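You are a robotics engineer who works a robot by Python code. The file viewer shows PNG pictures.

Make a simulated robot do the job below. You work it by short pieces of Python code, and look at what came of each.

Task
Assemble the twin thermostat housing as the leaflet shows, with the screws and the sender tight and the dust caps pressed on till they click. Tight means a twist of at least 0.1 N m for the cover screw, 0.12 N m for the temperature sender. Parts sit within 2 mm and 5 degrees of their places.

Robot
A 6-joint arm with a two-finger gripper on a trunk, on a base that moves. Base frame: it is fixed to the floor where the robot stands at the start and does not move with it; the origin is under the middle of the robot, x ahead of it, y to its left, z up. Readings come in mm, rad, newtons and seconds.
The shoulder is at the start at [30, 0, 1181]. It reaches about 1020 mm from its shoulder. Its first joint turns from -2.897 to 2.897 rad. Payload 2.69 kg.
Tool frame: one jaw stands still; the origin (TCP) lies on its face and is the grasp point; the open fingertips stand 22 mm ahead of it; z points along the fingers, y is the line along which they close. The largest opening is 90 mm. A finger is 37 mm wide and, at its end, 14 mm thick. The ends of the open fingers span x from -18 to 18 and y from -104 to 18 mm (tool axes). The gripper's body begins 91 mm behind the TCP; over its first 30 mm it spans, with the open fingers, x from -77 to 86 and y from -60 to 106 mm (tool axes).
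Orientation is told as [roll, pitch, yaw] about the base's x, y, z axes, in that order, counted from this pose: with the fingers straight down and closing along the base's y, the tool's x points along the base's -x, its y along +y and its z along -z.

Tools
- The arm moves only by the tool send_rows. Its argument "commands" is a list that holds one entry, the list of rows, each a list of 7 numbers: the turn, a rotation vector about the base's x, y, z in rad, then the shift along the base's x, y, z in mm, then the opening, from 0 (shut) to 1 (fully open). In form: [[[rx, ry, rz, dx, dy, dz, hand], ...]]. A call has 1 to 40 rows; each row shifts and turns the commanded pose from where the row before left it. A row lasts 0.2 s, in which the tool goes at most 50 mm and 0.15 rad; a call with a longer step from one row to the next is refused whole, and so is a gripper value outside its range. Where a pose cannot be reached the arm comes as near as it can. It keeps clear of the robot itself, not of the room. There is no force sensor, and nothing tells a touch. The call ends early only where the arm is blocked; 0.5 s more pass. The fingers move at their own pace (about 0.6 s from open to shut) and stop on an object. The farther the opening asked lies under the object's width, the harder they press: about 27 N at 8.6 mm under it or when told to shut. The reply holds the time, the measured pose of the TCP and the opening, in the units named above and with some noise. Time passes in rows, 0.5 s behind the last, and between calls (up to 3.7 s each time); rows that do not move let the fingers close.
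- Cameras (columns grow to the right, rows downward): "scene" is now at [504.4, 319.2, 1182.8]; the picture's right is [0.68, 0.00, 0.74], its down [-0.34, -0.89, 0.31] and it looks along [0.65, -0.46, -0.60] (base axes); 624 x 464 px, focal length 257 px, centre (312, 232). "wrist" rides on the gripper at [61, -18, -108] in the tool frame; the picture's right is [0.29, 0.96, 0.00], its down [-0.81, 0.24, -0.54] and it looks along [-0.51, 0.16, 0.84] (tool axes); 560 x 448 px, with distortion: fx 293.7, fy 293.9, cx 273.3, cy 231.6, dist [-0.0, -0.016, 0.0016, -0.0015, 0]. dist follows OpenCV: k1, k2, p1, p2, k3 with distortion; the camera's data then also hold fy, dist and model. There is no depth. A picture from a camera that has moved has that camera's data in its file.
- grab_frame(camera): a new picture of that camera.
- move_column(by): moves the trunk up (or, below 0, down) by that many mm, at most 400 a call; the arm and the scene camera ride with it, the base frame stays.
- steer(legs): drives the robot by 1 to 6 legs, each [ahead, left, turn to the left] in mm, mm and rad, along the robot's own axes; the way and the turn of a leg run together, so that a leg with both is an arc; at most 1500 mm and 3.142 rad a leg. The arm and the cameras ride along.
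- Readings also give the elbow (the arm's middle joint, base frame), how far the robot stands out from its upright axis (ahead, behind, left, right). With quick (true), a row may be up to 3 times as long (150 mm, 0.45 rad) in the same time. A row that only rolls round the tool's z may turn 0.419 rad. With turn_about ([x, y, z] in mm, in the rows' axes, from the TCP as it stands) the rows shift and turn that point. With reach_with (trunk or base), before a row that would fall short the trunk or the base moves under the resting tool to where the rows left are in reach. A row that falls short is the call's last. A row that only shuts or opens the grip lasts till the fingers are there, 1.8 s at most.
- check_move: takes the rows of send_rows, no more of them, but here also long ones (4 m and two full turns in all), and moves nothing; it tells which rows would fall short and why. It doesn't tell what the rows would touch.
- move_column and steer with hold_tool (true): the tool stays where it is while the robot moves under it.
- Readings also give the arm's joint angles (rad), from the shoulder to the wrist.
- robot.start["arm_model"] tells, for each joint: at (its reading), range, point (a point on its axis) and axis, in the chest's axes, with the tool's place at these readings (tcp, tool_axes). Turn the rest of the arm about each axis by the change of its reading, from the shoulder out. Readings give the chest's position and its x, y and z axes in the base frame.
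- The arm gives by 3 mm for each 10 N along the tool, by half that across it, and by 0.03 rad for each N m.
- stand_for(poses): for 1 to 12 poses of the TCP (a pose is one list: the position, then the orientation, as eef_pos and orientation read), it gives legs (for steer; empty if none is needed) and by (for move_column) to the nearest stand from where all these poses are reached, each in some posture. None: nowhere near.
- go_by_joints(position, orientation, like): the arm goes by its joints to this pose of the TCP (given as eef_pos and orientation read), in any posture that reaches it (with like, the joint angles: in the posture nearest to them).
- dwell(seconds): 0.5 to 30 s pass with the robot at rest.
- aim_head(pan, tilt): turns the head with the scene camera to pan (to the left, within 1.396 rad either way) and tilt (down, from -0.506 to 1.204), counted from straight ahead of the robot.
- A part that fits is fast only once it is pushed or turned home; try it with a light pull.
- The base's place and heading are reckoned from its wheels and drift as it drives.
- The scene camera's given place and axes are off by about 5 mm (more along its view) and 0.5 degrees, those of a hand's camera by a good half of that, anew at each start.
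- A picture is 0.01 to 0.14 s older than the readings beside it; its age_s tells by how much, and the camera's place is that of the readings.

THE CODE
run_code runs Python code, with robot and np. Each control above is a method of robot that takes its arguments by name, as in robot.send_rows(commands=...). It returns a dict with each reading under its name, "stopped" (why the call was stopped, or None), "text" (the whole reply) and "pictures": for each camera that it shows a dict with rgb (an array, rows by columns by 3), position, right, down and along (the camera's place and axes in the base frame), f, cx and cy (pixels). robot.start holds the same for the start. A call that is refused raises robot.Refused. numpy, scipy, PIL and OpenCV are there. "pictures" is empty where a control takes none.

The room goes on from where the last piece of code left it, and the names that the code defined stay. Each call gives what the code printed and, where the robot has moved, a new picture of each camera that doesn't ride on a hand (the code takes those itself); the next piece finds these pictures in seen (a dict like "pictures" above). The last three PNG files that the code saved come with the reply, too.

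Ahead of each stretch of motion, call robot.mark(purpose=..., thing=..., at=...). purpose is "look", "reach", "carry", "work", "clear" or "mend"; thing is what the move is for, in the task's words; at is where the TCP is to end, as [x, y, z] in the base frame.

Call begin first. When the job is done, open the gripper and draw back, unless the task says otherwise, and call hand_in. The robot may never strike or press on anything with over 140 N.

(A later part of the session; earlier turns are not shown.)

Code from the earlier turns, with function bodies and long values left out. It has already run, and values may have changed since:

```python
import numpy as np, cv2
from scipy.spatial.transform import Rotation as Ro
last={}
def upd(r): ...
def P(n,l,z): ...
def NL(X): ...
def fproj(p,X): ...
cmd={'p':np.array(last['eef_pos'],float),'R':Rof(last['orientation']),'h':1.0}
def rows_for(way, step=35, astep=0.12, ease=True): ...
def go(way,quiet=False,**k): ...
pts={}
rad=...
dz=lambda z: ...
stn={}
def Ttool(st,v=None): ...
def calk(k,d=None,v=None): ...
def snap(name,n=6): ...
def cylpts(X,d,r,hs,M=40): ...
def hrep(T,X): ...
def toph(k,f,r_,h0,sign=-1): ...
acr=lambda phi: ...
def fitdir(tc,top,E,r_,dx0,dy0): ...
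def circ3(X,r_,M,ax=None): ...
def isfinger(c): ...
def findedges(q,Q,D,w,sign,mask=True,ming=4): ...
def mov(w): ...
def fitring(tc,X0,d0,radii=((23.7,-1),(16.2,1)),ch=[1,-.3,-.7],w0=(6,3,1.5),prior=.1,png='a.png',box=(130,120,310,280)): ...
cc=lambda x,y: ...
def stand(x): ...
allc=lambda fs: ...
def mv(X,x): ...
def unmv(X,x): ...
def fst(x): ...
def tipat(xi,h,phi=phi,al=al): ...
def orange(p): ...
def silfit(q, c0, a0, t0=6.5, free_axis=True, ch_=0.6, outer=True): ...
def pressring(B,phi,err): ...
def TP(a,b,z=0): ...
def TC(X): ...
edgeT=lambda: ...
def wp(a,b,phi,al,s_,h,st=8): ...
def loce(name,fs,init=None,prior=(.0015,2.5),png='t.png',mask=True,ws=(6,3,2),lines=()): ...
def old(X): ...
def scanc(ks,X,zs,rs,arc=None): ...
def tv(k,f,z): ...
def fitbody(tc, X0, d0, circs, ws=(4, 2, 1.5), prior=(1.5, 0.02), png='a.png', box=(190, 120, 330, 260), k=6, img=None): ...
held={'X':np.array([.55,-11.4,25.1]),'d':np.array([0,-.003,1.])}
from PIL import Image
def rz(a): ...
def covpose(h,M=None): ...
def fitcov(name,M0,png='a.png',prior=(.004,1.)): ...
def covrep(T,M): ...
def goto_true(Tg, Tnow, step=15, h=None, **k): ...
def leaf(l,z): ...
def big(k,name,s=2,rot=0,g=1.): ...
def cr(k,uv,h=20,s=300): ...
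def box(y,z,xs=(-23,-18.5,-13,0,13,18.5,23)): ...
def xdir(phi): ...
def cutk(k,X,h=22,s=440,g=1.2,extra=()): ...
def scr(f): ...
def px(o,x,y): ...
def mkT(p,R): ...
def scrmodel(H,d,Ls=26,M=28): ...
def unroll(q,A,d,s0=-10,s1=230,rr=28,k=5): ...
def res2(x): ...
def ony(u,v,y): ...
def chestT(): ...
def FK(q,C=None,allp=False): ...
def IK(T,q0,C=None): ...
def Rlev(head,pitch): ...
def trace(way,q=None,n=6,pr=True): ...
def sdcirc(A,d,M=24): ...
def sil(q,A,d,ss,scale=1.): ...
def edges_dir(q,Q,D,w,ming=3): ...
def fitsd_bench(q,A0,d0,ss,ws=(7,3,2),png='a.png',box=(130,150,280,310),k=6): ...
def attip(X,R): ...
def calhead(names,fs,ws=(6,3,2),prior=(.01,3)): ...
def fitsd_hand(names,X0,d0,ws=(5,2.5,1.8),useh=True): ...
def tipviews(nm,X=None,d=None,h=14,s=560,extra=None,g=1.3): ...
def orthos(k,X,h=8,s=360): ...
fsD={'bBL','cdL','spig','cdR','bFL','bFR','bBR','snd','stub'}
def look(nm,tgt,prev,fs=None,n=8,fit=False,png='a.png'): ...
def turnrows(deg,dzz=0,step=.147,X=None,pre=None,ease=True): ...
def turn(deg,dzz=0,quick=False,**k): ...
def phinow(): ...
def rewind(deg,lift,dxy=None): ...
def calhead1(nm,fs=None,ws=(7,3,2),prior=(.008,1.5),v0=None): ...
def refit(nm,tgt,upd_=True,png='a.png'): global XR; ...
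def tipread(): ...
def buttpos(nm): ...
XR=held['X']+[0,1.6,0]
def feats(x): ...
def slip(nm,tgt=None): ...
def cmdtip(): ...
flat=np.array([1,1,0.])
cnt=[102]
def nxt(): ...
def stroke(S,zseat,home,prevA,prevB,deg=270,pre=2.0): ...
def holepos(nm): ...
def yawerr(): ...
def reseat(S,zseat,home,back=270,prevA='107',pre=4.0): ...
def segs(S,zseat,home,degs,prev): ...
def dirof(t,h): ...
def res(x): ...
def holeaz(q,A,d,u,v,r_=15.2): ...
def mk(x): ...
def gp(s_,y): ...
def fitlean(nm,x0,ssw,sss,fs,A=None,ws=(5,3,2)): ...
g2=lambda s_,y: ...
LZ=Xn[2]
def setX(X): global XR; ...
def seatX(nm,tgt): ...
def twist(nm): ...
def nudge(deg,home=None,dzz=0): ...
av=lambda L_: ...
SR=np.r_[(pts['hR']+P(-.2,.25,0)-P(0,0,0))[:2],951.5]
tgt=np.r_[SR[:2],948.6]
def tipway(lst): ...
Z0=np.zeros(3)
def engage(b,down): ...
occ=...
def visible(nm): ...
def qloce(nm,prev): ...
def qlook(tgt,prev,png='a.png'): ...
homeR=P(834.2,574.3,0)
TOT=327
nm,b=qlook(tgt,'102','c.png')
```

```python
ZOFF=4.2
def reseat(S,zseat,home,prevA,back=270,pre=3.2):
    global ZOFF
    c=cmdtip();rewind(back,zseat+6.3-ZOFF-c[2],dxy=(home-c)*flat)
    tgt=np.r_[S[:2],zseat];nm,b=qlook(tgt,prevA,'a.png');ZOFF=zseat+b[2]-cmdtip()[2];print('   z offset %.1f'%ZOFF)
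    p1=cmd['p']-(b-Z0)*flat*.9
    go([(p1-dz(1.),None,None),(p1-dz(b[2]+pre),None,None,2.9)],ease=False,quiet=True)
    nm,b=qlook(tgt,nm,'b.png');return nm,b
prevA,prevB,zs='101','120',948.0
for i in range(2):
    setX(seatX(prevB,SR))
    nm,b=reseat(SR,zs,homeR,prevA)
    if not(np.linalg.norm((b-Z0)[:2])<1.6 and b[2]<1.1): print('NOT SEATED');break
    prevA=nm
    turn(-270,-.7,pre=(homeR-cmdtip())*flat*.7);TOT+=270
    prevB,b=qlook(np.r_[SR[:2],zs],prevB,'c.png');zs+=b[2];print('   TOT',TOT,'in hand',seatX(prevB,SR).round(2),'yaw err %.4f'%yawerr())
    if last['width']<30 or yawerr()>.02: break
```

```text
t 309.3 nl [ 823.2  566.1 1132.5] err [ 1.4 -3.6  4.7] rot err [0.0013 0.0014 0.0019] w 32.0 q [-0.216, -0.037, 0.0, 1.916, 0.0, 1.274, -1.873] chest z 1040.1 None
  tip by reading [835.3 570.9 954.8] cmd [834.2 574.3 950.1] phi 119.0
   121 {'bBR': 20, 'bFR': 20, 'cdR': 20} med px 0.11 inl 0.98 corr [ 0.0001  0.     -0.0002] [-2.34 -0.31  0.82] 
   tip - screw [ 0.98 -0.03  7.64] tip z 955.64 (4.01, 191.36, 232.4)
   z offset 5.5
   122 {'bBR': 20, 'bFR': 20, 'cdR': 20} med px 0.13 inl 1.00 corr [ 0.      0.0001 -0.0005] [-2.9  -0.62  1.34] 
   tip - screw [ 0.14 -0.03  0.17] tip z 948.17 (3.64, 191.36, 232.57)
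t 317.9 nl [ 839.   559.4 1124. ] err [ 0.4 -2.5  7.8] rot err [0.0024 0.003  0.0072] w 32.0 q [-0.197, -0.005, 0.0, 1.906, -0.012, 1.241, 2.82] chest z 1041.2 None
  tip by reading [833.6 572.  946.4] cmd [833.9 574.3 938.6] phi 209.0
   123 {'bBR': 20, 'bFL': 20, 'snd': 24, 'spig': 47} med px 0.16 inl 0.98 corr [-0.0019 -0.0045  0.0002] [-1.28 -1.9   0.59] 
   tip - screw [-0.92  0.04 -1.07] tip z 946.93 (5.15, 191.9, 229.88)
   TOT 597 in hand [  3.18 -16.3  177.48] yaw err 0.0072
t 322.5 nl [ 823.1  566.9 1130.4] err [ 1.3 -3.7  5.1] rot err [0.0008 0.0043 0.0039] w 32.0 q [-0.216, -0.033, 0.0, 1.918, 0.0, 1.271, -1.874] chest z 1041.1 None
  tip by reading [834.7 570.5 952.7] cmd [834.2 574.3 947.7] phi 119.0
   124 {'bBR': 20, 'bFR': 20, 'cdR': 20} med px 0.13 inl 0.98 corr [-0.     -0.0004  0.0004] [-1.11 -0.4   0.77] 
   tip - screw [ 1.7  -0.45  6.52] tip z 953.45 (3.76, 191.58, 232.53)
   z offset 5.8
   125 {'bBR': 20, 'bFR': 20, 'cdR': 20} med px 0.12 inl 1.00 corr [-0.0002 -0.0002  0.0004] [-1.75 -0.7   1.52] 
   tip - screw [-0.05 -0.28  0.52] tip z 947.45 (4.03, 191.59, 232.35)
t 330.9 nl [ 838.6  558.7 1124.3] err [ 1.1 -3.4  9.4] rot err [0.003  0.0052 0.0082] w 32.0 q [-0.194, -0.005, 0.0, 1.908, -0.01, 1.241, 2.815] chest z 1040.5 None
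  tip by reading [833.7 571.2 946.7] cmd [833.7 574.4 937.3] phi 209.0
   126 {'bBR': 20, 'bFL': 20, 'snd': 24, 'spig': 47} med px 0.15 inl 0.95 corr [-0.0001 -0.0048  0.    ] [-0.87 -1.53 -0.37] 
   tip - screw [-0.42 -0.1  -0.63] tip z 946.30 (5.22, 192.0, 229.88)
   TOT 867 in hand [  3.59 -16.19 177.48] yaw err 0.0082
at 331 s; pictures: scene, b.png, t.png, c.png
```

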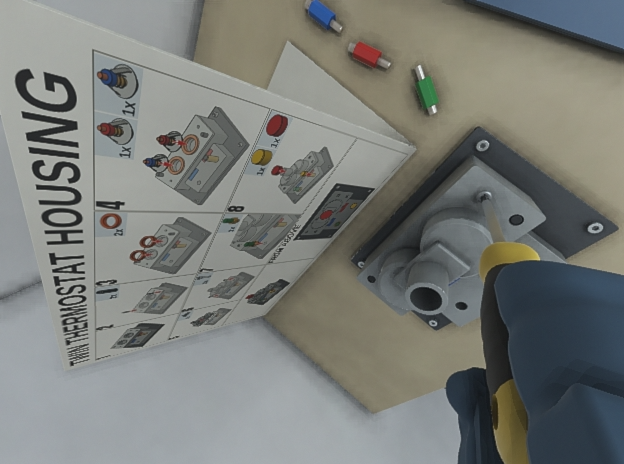

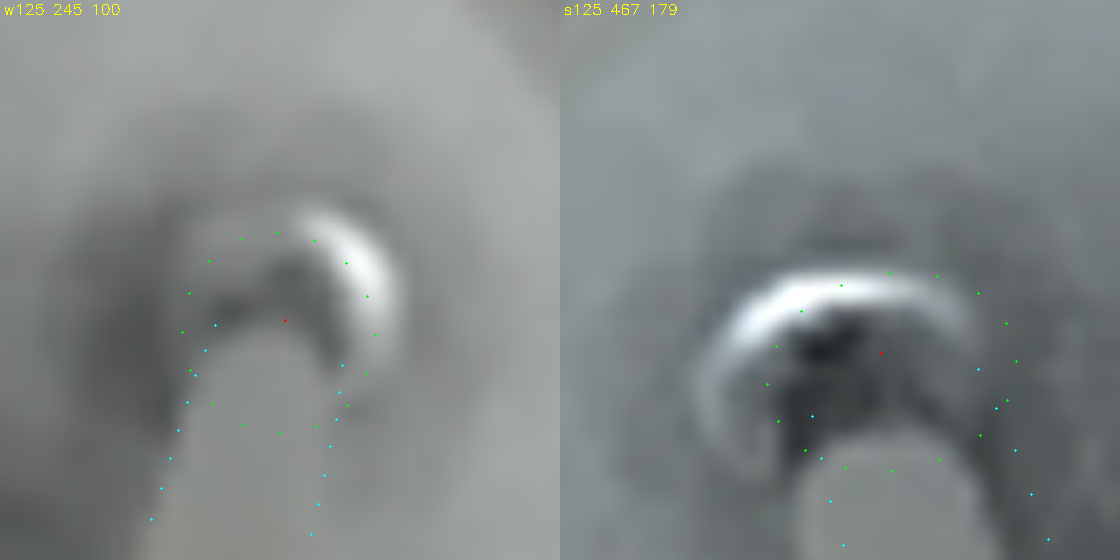

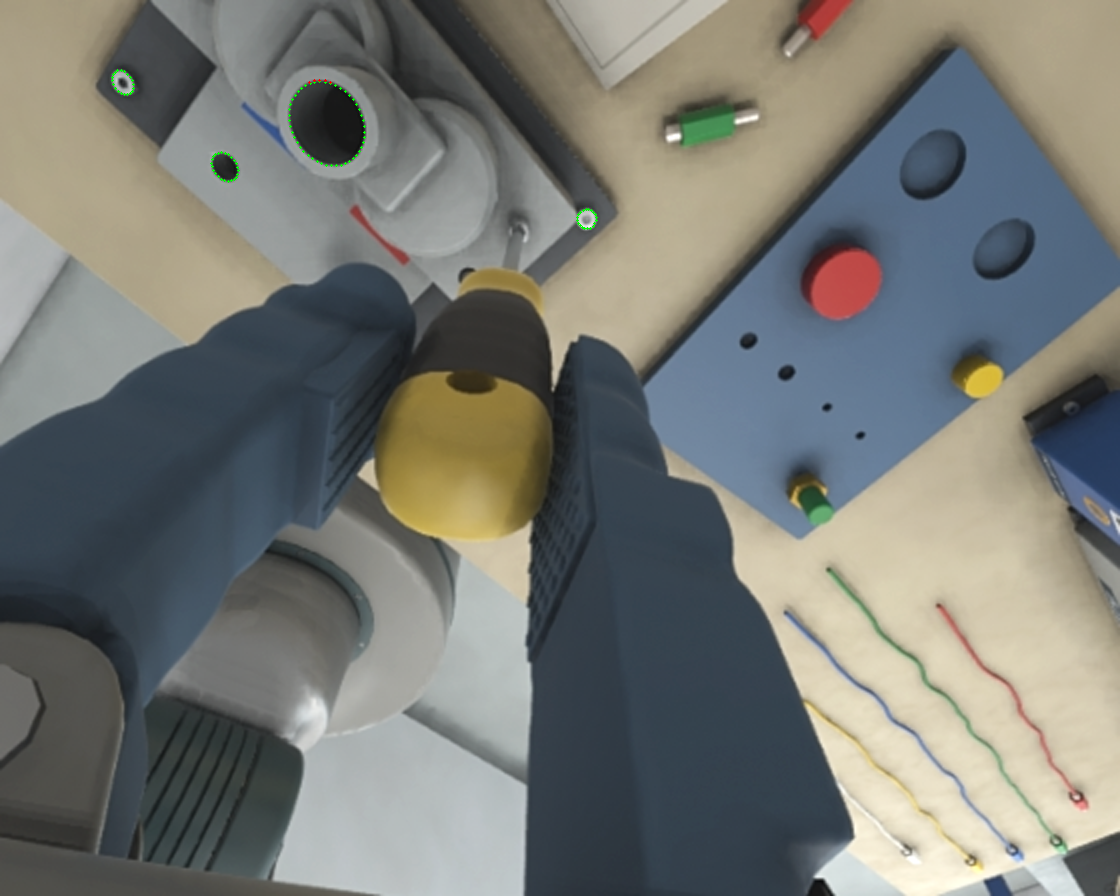

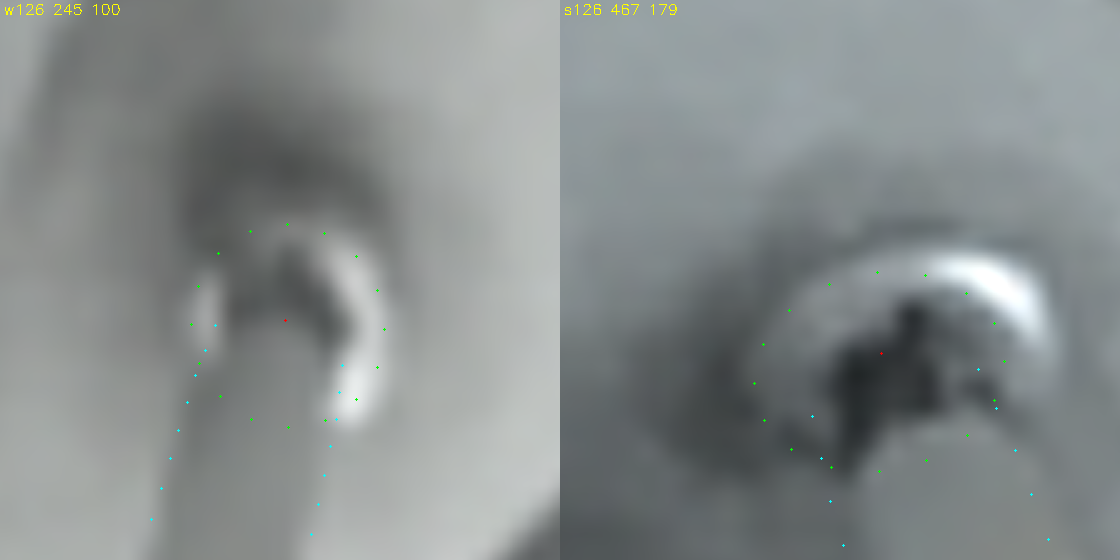

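```python
setX(seatX(prevB,SR))
nm,b=reseat(SR,zs,homeR,prevA,pre=2.9)
if np.linalg.norm((b-Z0)[:2])<1.6 and b[2]<1.2:
    prevA=nm
    turn(-270,-.7,pre=(homeR-cmdtip())*flat*.7);TOT+=270
    prevB,b=qlook(np.r_[SR[:2],zs],prevB,'c.png');zs+=b[2];print('   TOT',TOT,'in hand',seatX(prevB,SR).round(2),'yaw err %.4f'%yawerr())
```

```text
t 335.5 nl [ 823.2  569.7 1130.7] err [ 1.5 -1.3  6.2] rot err [0.0035 0.0008 0.0019] w 32.0 q [-0.218, -0.037, 0.0, 1.922, 0.002, 1.269, -1.871] chest z 1040.8 None
  tip by reading [835.4 573.5 953. ] cmd [834.2 574.3 946.9] phi 119.0
   127 {'bBR': 20, 'bFR': 20, 'cdR': 20} med px 0.16 inl 1.00 corr [-0.0004 -0.      0.0002] [-2.26 -2.43  0.53] 
   tip - screw [1.19 0.44 7.25] tip z 953.55 (3.69, 191.82, 232.68)
   z offset 6.7
   128 {'bBR': 20, 'bFR': 20, 'cdR': 20} med px 0.17 inl 1.00 corr [-0.0004 -0.0002 -0.0002] [-1.95 -1.8   0.39] 
   tip - screw [ 0.01 -0.27  0.73] tip z 947.03 (3.76, 191.9, 232.4)
t 344.1 nl [ 837.7  558.2 1122.5] err [ 0.5 -3.6  8.8] rot err [0.0047 0.0015 0.0092] w 32.0 q [-0.194, -0.007, 0.0, 1.911, -0.009, 1.237, 2.813] chest z 1041.6 None
  tip by reading [833.8 571.3 944.9] cmd [833.9 574.2 936. ] phi 209.0
   129 {'bBR': 20, 'bFL': 20, 'snd': 24, 'spig': 47} med px 0.14 inl 1.00 corr [-0.0007 -0.0037  0.    ] [-1.4  -1.57  0.51] 
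   tip - screw [-1.07 -0.21 -0.9 ] tip z 945.40 (5.39, 192.52, 229.6)
   TOT 1137 in hand [  4.63 -15.84 177.48] yaw err 0.0092
at 344 s; pictures: scene, b.png, t.png, c.png
```

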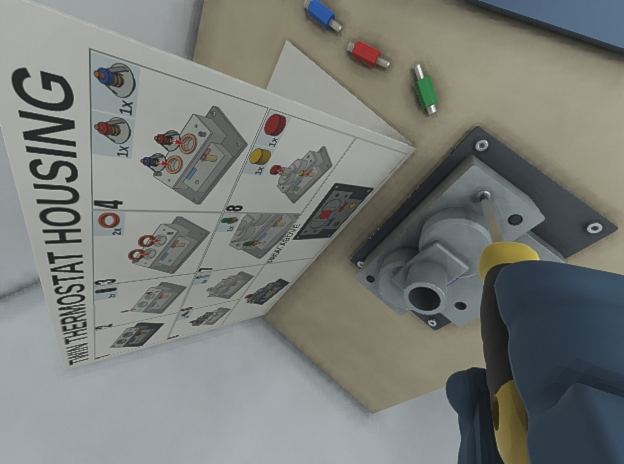

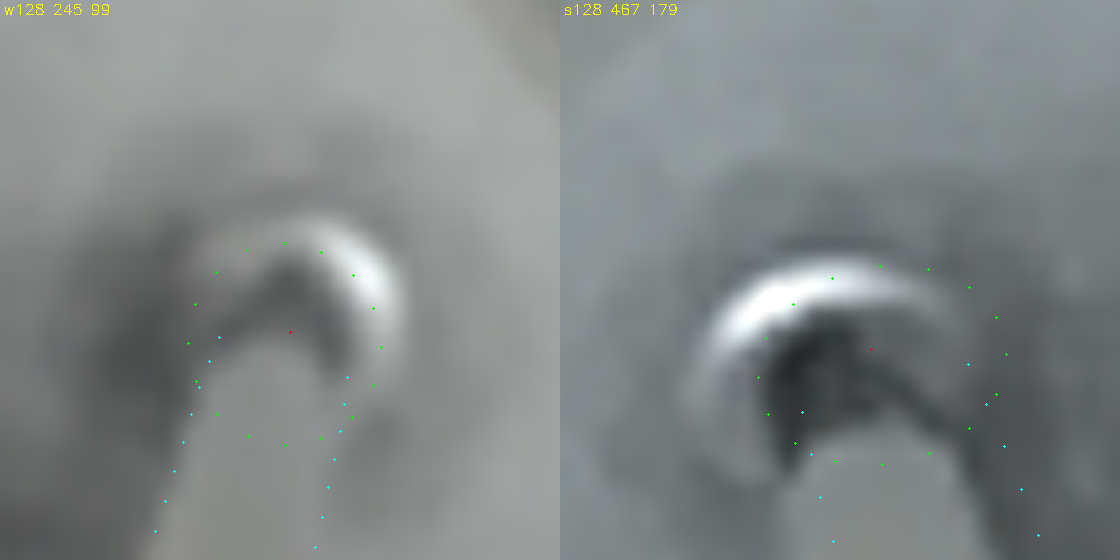

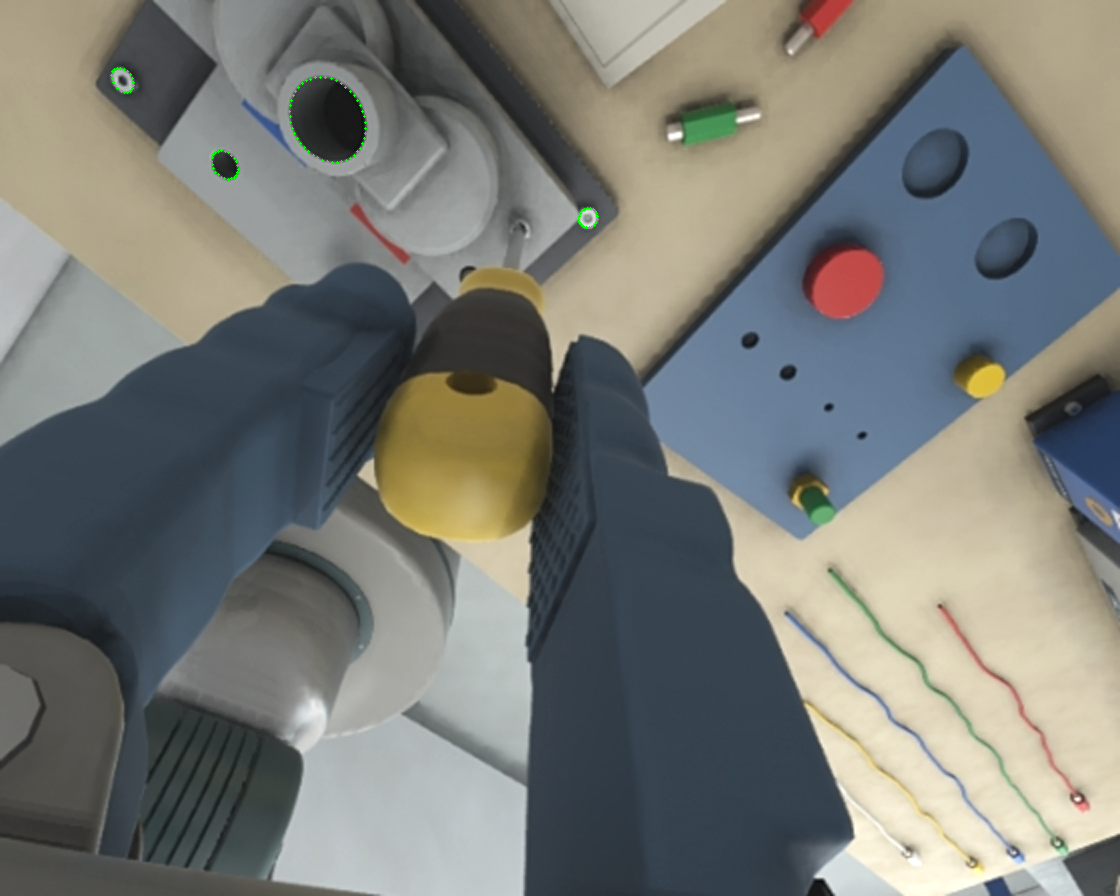

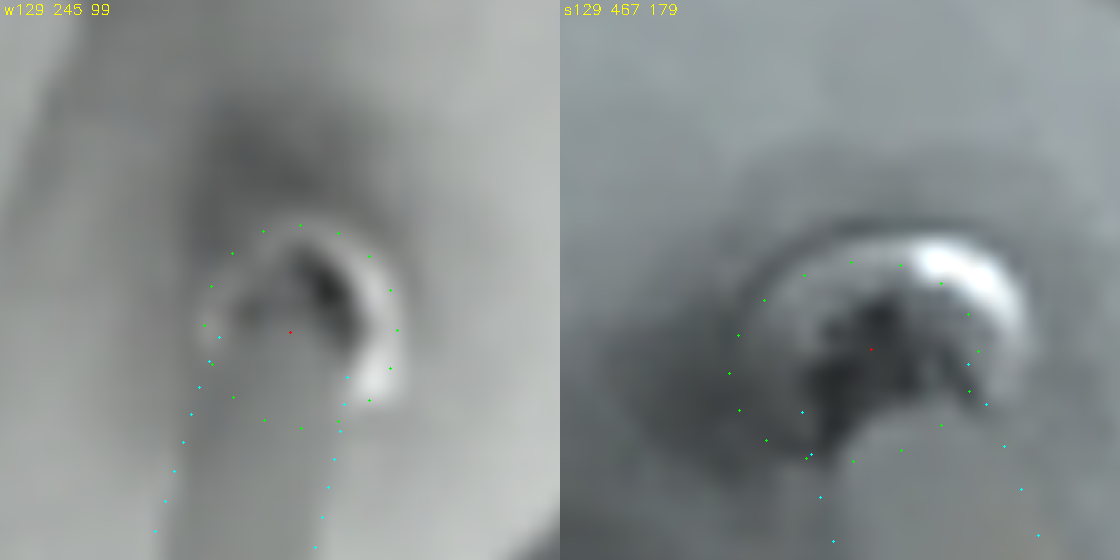

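```python
def creep(degs,home):
    global TOT
    t0=twist(str(cnt[0]))
    for dg in degs:
        rows,p,Rm=turnrows(-dg,-.7*dg/270,pre=(home-cmdtip())*flat*.6,ease=dg>40)
        r=upd(robot.send_rows(commands=[rows]));cmd.update(p=p,R=Rm);TOT+=dg
        ye=yawerr();print('TOT',TOT,'phi %.0f'%phinow(),'yaw err %.4f'%ye,'w',last['width'],'tip',tipread().round(1),r['stopped'])
        if ye>.019 or last['width']>32.9 or last['width']<30 or r['stopped']: print('RESISTANCE');return True
    return False
setX(seatX(prevB,SR))
nm,b=reseat(SR,zs,homeR,prevA,pre=2.9)
if np.linalg.norm((b-Z0)[:2])<1.6 and b[2]<1.4:
    prevA=nm
    hit=creep([150,24,24,24,24,24],homeR)
    nmB,b=qlook(np.r_[SR[:2],zs],prevB,'c.png');print('in hand',seatX(nmB,SR).round(2))
```

```text
t 348.8 nl [ 820.5  569.2 1127.4] err [-1.1 -2.9  4.8] rot err [-0.0033 -0.0066  0.0039] w 32.0 q [-0.225, -0.042, 0.0, 1.934, -0.003, 1.255, -1.862] chest z 1040.5 None
  tip by reading [834.4 571.3 949.9] cmd [834.2 574.3 945. ] phi 119.0
   130 {'bBR': 20, 'bFR': 20, 'cdR': 20} med px 0.16 inl 1.00 corr [ 0.     -0.0002 -0.0008] [-1.13 -0.65  1.57] 
   tip - screw [1.37 0.02 6.01] tip z 951.41 (3.76, 192.35, 232.38)
   z offset 6.4
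   131 {'bBR': 20, 'bFR': 20, 'cdR': 20} med px 0.15 inl 0.98 corr [-0.     -0.0001 -0.0004] [-1.95 -0.98  1.27] 
   tip - screw [0.07 0.04 0.51] tip z 945.92 (3.98, 192.55, 232.5)
TOT 1287 phi 329 yaw err 0.0099 w 32.0 tip [835.1 570.8 944.6] None
TOT 1311 phi 305 yaw err 0.0087 w 32.0 tip [834.7 571.8 944.6] None
TOT 1335 phi 281 yaw err 0.0136 w 32.0 tip [834.2 571.4 945. ] None
TOT 1359 phi 257 yaw err 0.0065 w 32.0 tip [835.8 572.5 944.4] None
TOT 1383 phi 233 yaw err 0.0073 w 32.0 tip [832.5 570.4 945. ] None
TOT 1407 phi 209 yaw err 0.0102 w 32.0 tip [832.9 571.2 944.5] None
   132 {'bBR': 20, 'bFL': 20, 'snd': 24, 'spig': 47} med px 0.13 inl 1.00 corr [ 0.0018 -0.0041 -0.    ] [-0.06 -2.12  0.34] 
   tip - screw [-0.67 -0.43 -0.57] tip z 944.83 (5.48, 193.09, 229.68)
in hand [  5.42 -15.88 177.48]
at 359 s; pictures: scene, b.png, t.png, c.png
```

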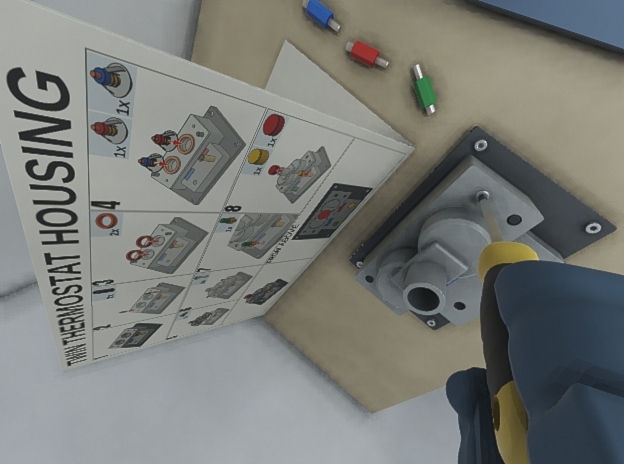

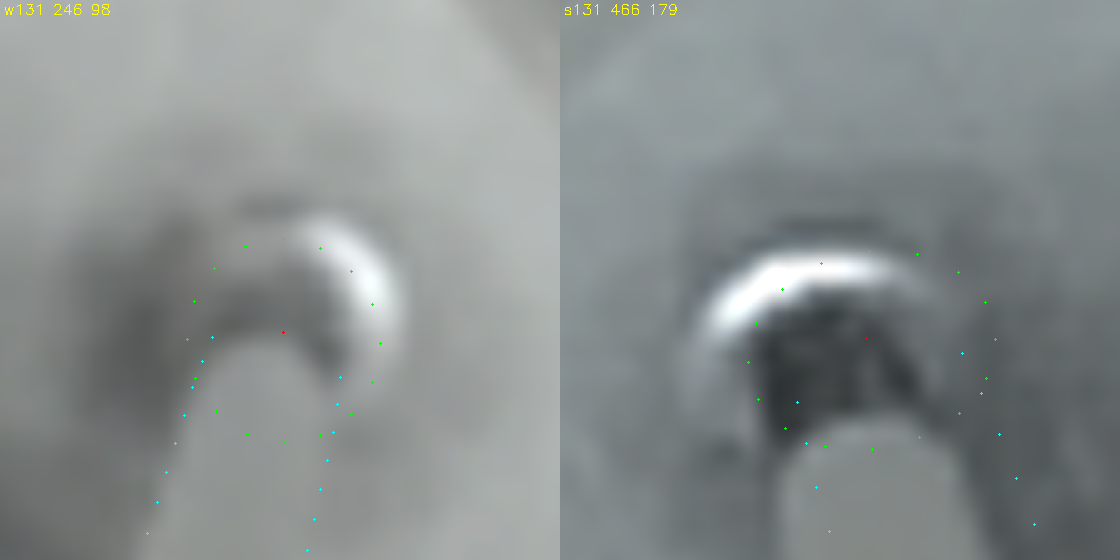

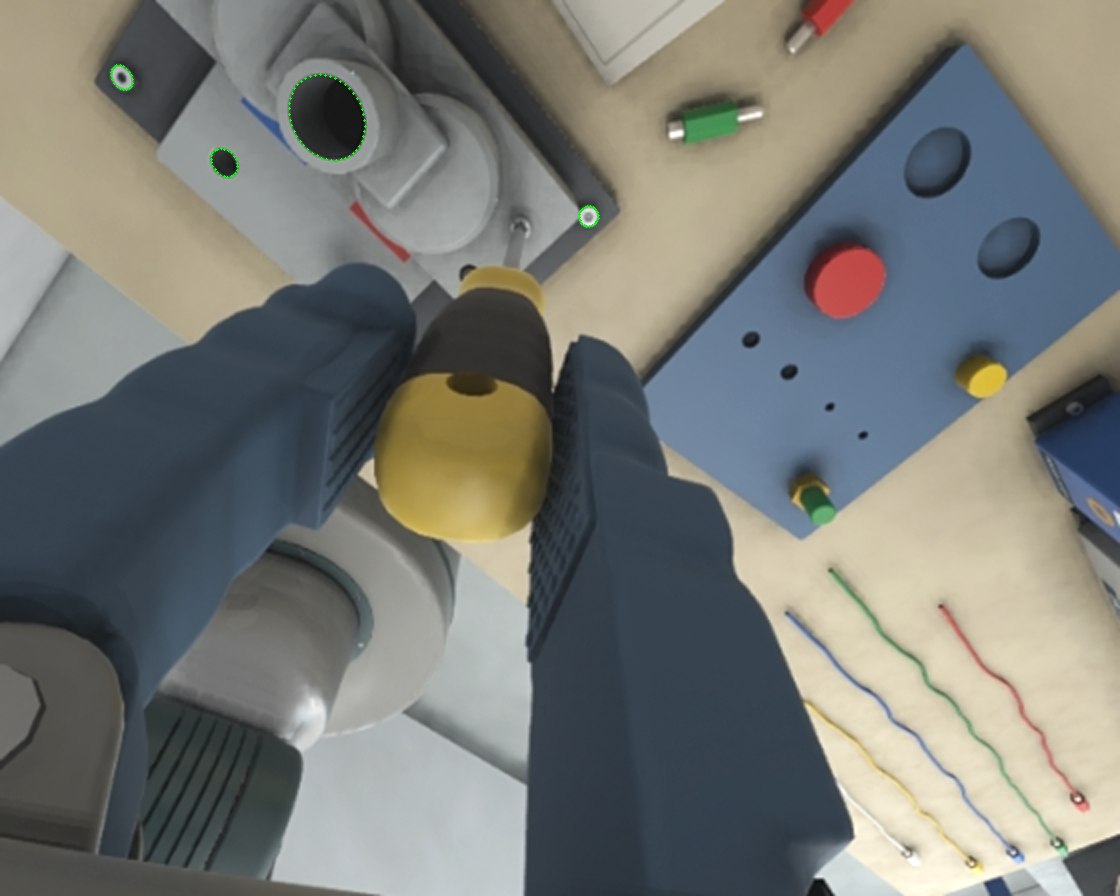

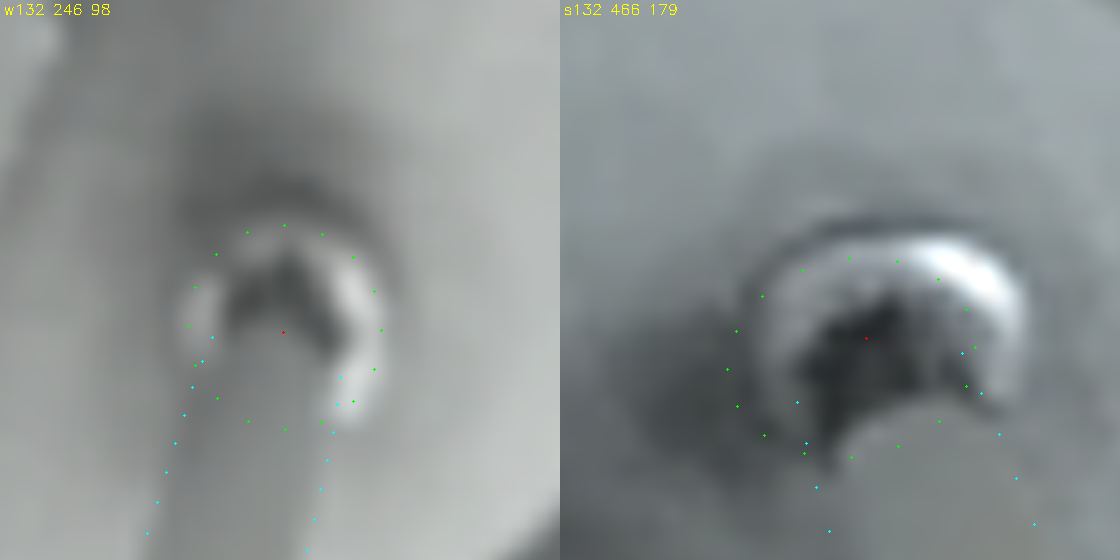

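```python
prevB=nmB;zs=944.83
setX(seatX(prevB,SR))
nm,b=reseat(SR,zs,homeR,prevA,pre=3.2)
if np.linalg.norm((b-Z0)[:2])<1.6 and b[2]<1.4:
    prevA=nm
    hit=creep([24,24,16,16,16,16,16,16,16,16,16,24,24,24],homeR)
    nmB,b=qlook(np.r_[SR[:2],zs],prevA,'c.png');print('in hand',seatX(nmB,SR).round(2))
```

```text
t 364.1 nl [ 820.7  570.1 1129.3] err [-0.5 -2.7  6.9] rot err [ 0.0027 -0.0004  0.0009] w 32.0 q [-0.223, -0.04, 0.0, 1.93, 0.002, 1.26, -1.866] chest z 1040.5 None
  tip by reading [833.7 572.1 951.7] cmd [834.2 574.3 944.7] phi 119.0
   133 {'bBR': 20, 'bFR': 20, 'cdR': 20} med px 0.11 inl 0.93 corr [-0.0002 -0.0004 -0.    ] [-1.24 -1.   -0.12] 
   tip - screw [0.57 0.51 6.69] tip z 951.52 (3.82, 192.82, 232.47)
   z offset 6.8
   134 {'bBR': 20, 'bFR': 20, 'cdR': 20} med px 0.17 inl 0.93 corr [ 0.0001 -0.0002  0.0007] [-2.58 -0.54  0.96] 
   tip - screw [ 0.23 -0.08  0.15] tip z 944.98 (3.38, 192.86, 232.55)
TOT 1431 phi 95 yaw err 0.0057 w 32.0 tip [832.8 571.1 944.3] None
TOT 1455 phi 71 yaw err 0.0106 w 32.0 tip [834.3 570.8 943.7] None
TOT 1471 phi 55 yaw err 0.0199 w 32.0 tip [833.2 572.8 944.7] None
RESISTANCE
   135 {'bBR': 20, 'bFL': 20, 'bFR': 20, 'cdR': 20, 'snd': 24, 'stub': 22} med px 0.14 inl 1.00 corr [-0.0021  0.0001  0.0008] [-1.31 -0.04  0.05] 
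   tip - screw [-0.03  0.12 -0.09] tip z 944.74 (3.6, 192.12, 231.53)
in hand [  5.51 -15.97 177.48]
at 368 s; pictures: scene, b.png, t.png, c.png
```

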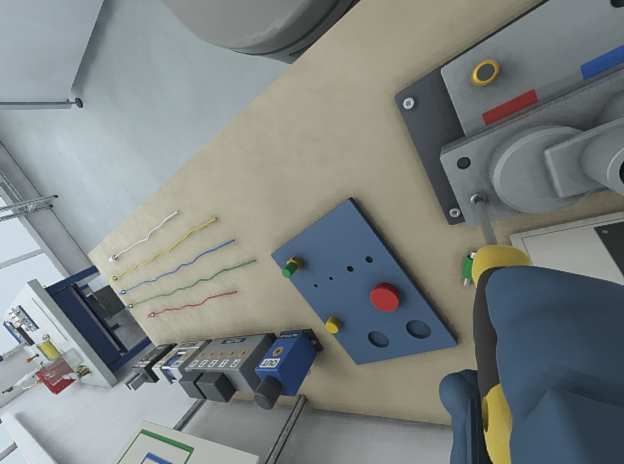

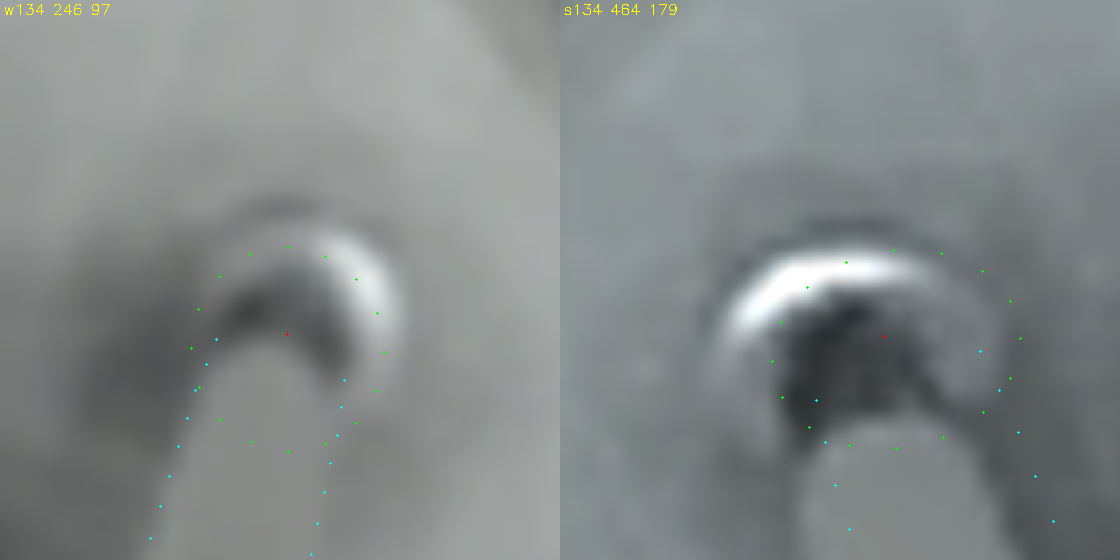

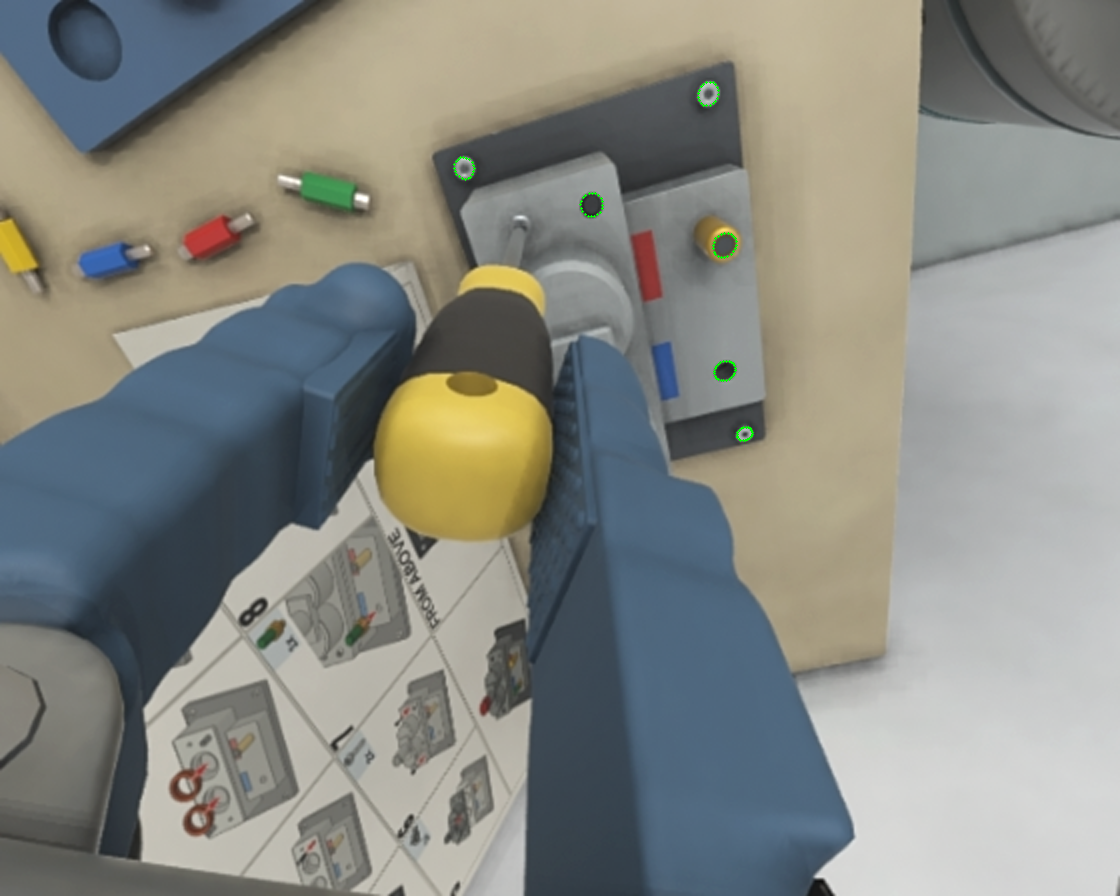

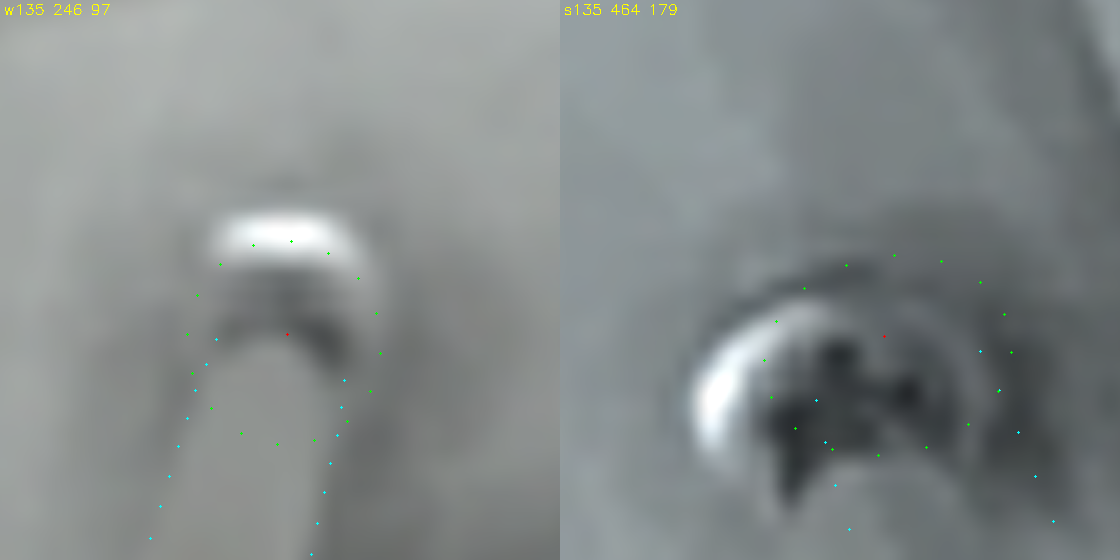

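```python
nm,tw=nudge(5)
big('w'+nm,'a.png')
```

```text
t 368.7 nl [ 828.1  584.6 1121.8] err [ 0.1 -1.3  9.5] rot err [-0.005   0.0045  0.0181] w 32.0 q [-0.248, -0.012, 0.0, 1.92, 0.01, 1.241, -0.656] chest z 1040.5 None
  tip by reading [834.  571.9 944.2] cmd [834.2 574.3 934.7] phi 50.0
     136 twist (3.59, 192.38, 231.25) yaw err 0.0181 w 32.0
at 369 s; pictures: scene, a.png
```

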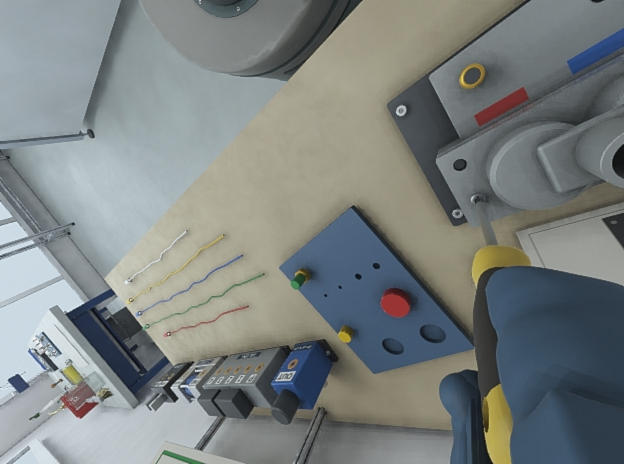

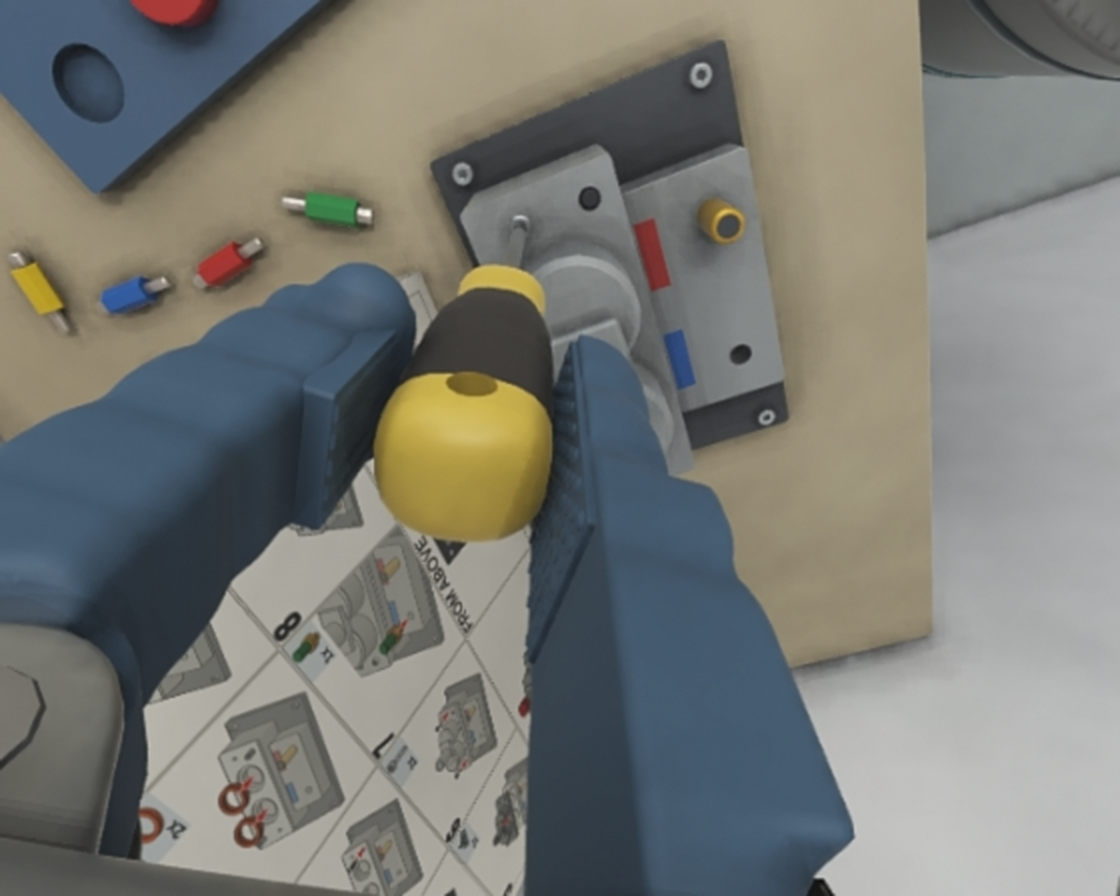

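```python
TOT+=5
for i in range(6):
    nm,tw=nudge(8.3);TOT+=8.3
    if yawerr()>.025 or tw[2]<230.2 or last['width']>32.9: break
print(TOT);big('w'+nm,'a.png')
```

```text
t 369.4 nl [ 829.1  584.5 1122.3] err [-0.7 -2.2 10. ] rot err [0.0021 0.0004 0.022 ] w 32.0 q [-0.246, -0.01, 0.0, 1.916, 0.014, 1.239, -0.517] chest z 1040.5 None
  tip by reading [833.5 572.5 944.6] cmd [834.2 574.3 934.7] phi 41.7
     137 twist (3.8, 192.41, 230.38) yaw err 0.0220 w 32.0
t 370.0 nl [ 831.8  585.4 1122.2] err [ 0.2 -1.8  9.9] rot err [0.0026 0.0022 0.0279] w 32.0 q [-0.246, -0.005, 0.0, 1.913, 0.014, 1.237, -0.377] chest z 1040.5 None
  tip by reading [834.2 572.9 944.5] cmd [834.2 574.3 934.7] phi 33.4
     138 twist (3.32, 192.47, 230.12) yaw err 0.0279 w 32.0
1492.6
at 370 s; pictures: scene, a.png
```

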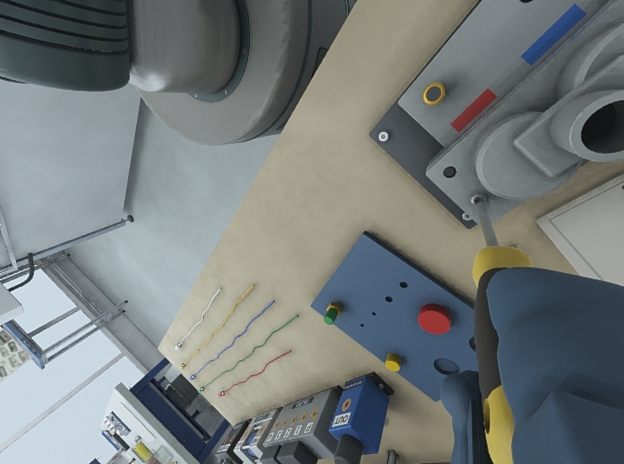

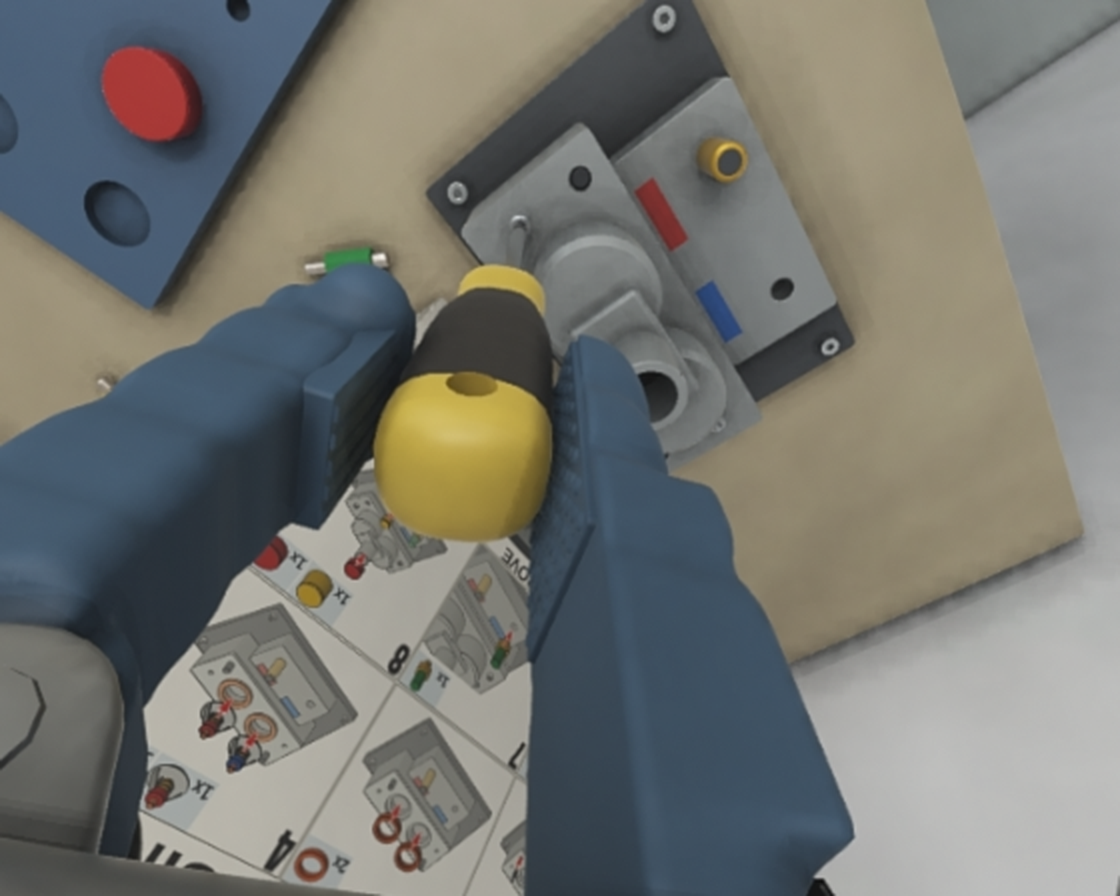

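```python
cmd['p']=cmd['p']+dz(6.0)      # my record of the commanded height had drifted
GX=-2;setX([5.5,-16,LZ]);print(held['d'])
def Rdrv(head,pitch):
    # tool orientation that gives the driver this heading and pitch, hole side up
    a=held['d'];v=np.cross([0,0,1.],a);Rt=Ro.from_rotvec(v/np.linalg.norm(v)*np.arcsin(np.linalg.norm(v))).as_matrix()
    return Rlev(head,pitch)@Rt.T
c=cmdtip();ph=phinow();off=P(-.6,-3,.6)-P(0,0,0)
way=tipway([(c+dz(2),ph+2,5),(c+dz(16),ph+2,7),(P(833,566,995)-off,ph+28,20),(P(834,600,1032)-off,ph+65,25),(P(836,670,1036)-off,ph+112,30)])
for X,R,st_ in ((P(840,750,1020),Rlev(-2,76),30),(P(848,840,990),Rlev(0,48),30),(P(868,925,945),Rdrv(-3,15),28),(P(881,945,899),Rdrv(-4,6.5),16)):
    way.append((X-off-R@XR,R,None,st_))
qs=trace([w[:2] for w in way],n=1)
rows,_,_,_=rows_for(way,astep=.135);print(len(rows))
print(robot.check_move(commands=[rows[:40]])['text'])
p,Rm=cmd['p'].copy(),cmd['R'].copy()
for r_ in rows:
    p=p+r_[3:6];Rm=Ro.from_rotvec(r_[:3]).as_matrix()@Rm;print(NL(p+Rm@XR).round().astype(int),end=' ')
```

```text
[0.04221785 0.01294681 0.99902454]
[ 831.  587. 1120.] [-0.26  0.    0.    1.91  0.01  1.23 -0.38] elbow [ 477.  495. 1447.] wrist [ 832.  584. 1358.]  
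[ 831.  587. 1134.] [-0.26 -0.    0.    1.88  0.01  1.27 -0.38] elbow [ 474.  495. 1447.] wrist [ 832.  584. 1372.]  
[ 825.  579. 1172.] [-0.24 -0.03  0.    1.81  0.01  1.37 -0.84] elbow [ 463.  491. 1448.] wrist [ 827.  577. 1410.]  
[ 822.  606. 1209.] [-0.31 -0.03  0.    1.71  0.    1.48 -1.42] elbow [ 465.  494. 1448.] wrist [ 825.  606. 1447.]  
[ 825.  666. 1213.] [-0.45  0.04  0.    1.63 -0.    1.49 -2.1 ] elbow [ 487.  508. 1445.] wrist [ 828.  668. 1451.]  
[ 792.  740. 1190.] [-0.72 -0.06  0.    1.81 -0.18  1.22 -2.35] elbow [ 451.  497. 1448.] wrist [ 734.  742. 1421.]  
[ 726.  829. 1118.] [-1.22 -0.04  0.    2.14 -0.87  0.96 -1.44] elbow [ 446.  507. 1448.] wrist [ 567.  829. 1295.]  
[697. 920. 992.] [-1.51  0.51  0.    2.14 -1.45  1.29 -0.51] elbow [ 455.  719. 1375.] wrist [ 470.  929. 1064.]  
[705. 944. 920.] [-1.51  0.79  0.    2.03 -1.53  1.42 -0.33] elbow [ 459.  800. 1300.] wrist [470. 957. 957.]  
41
every row is in reach
[834 574 943] [834 574 950] [834 574 957] [834 573 966] [834 571 976] [834 570 985] [834 569 994] [ 834  576 1002] [ 835  582 1009] [ 835  589 1017] [ 835  596 1024] [ 835  603 1031] [ 835  613 1032] [ 836  623 1033] [ 837  633 1033] [ 837  643 1034] [ 837  653 1034] [ 837  663 1035] [ 837  673 1035] [ 838  687 1031] [ 839  702 1028] [ 840  718 1025] [ 840  735 1022] [ 841  753 1019] [ 844  771 1010] [ 846  789 1003] [848 807 997] [849 825 993] [849 843 989] [855 857 980] [860 871 971] [864 886 964] [867 900 957] [868 914 950] [869 928 944] [871 932 936] [874 935 927] [876 939 919] [879 943 910] [881 947 902] [882 948 898]
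at 370 s; pictures: scene
```

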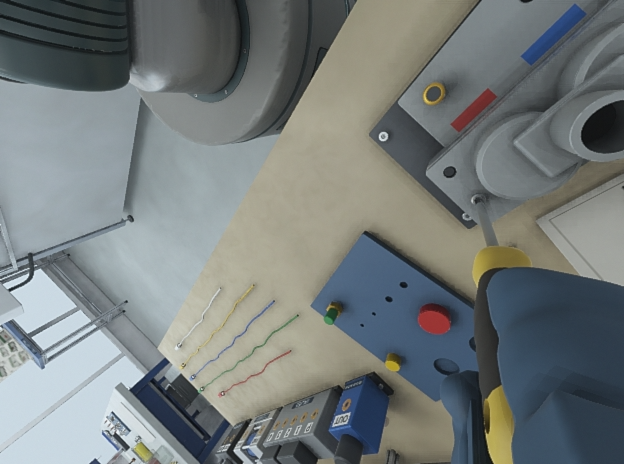

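```python
robot.mark(purpose='carry',thing='screwdriver',at=[float(x) for x in way[-1][0]-dz(12)])
print(len(rows_for(way,astep=.143)[0]))
go(way,astep=.143)
nm=nxt();snap(nm,6)
T=loce(nm,{'bFL','bBL'},init=stn['90'],png='t.png',prior=(.003,1.5))
tipw=(T@[*held['X'],1])[:3];dw=T[:3,:3]@held['d'];print('tip',NL(tipw).round(1),'butt',NL(tipw-205*dw).round(1))
a,b_,c_=mov(32)
print('lowest finger z',min((T@[x,y,z,1])[2] for x,y,z in ((-22.5,c_[0],c_[1]),(-15,5,22),(-18.5,5,5),(-21,5,-50),(-23,-50,-60))))
```

```text
40
t 379.1 nl [705.3 942.1 921.8] err [ 0.4 -1.5  1.3] rot err [-0.0052  0.0043  0.0036] w 32.0 q [-1.513, 0.773, 0.0, 2.053, -1.536, 1.419, -0.321] chest z 1040.7 None
loce 139 {'bBL': 17, 'bFL': 20} med px 0.21 inl 0.97 corr [-0.0009 -0.0016 -0.0021] [ 0.8  -1.3   0.37] 
  tcp [706.09 940.79 922.17] vs cmd [ 1.21 -2.83  1.72] [-0.0062  0.0027  0.0014]
tip [882.9 946.9 900. ] butt [679.7 960.9 923.2]
lowest finger z 898.7020741976407
at 379 s; pictures: scene, t.png
```

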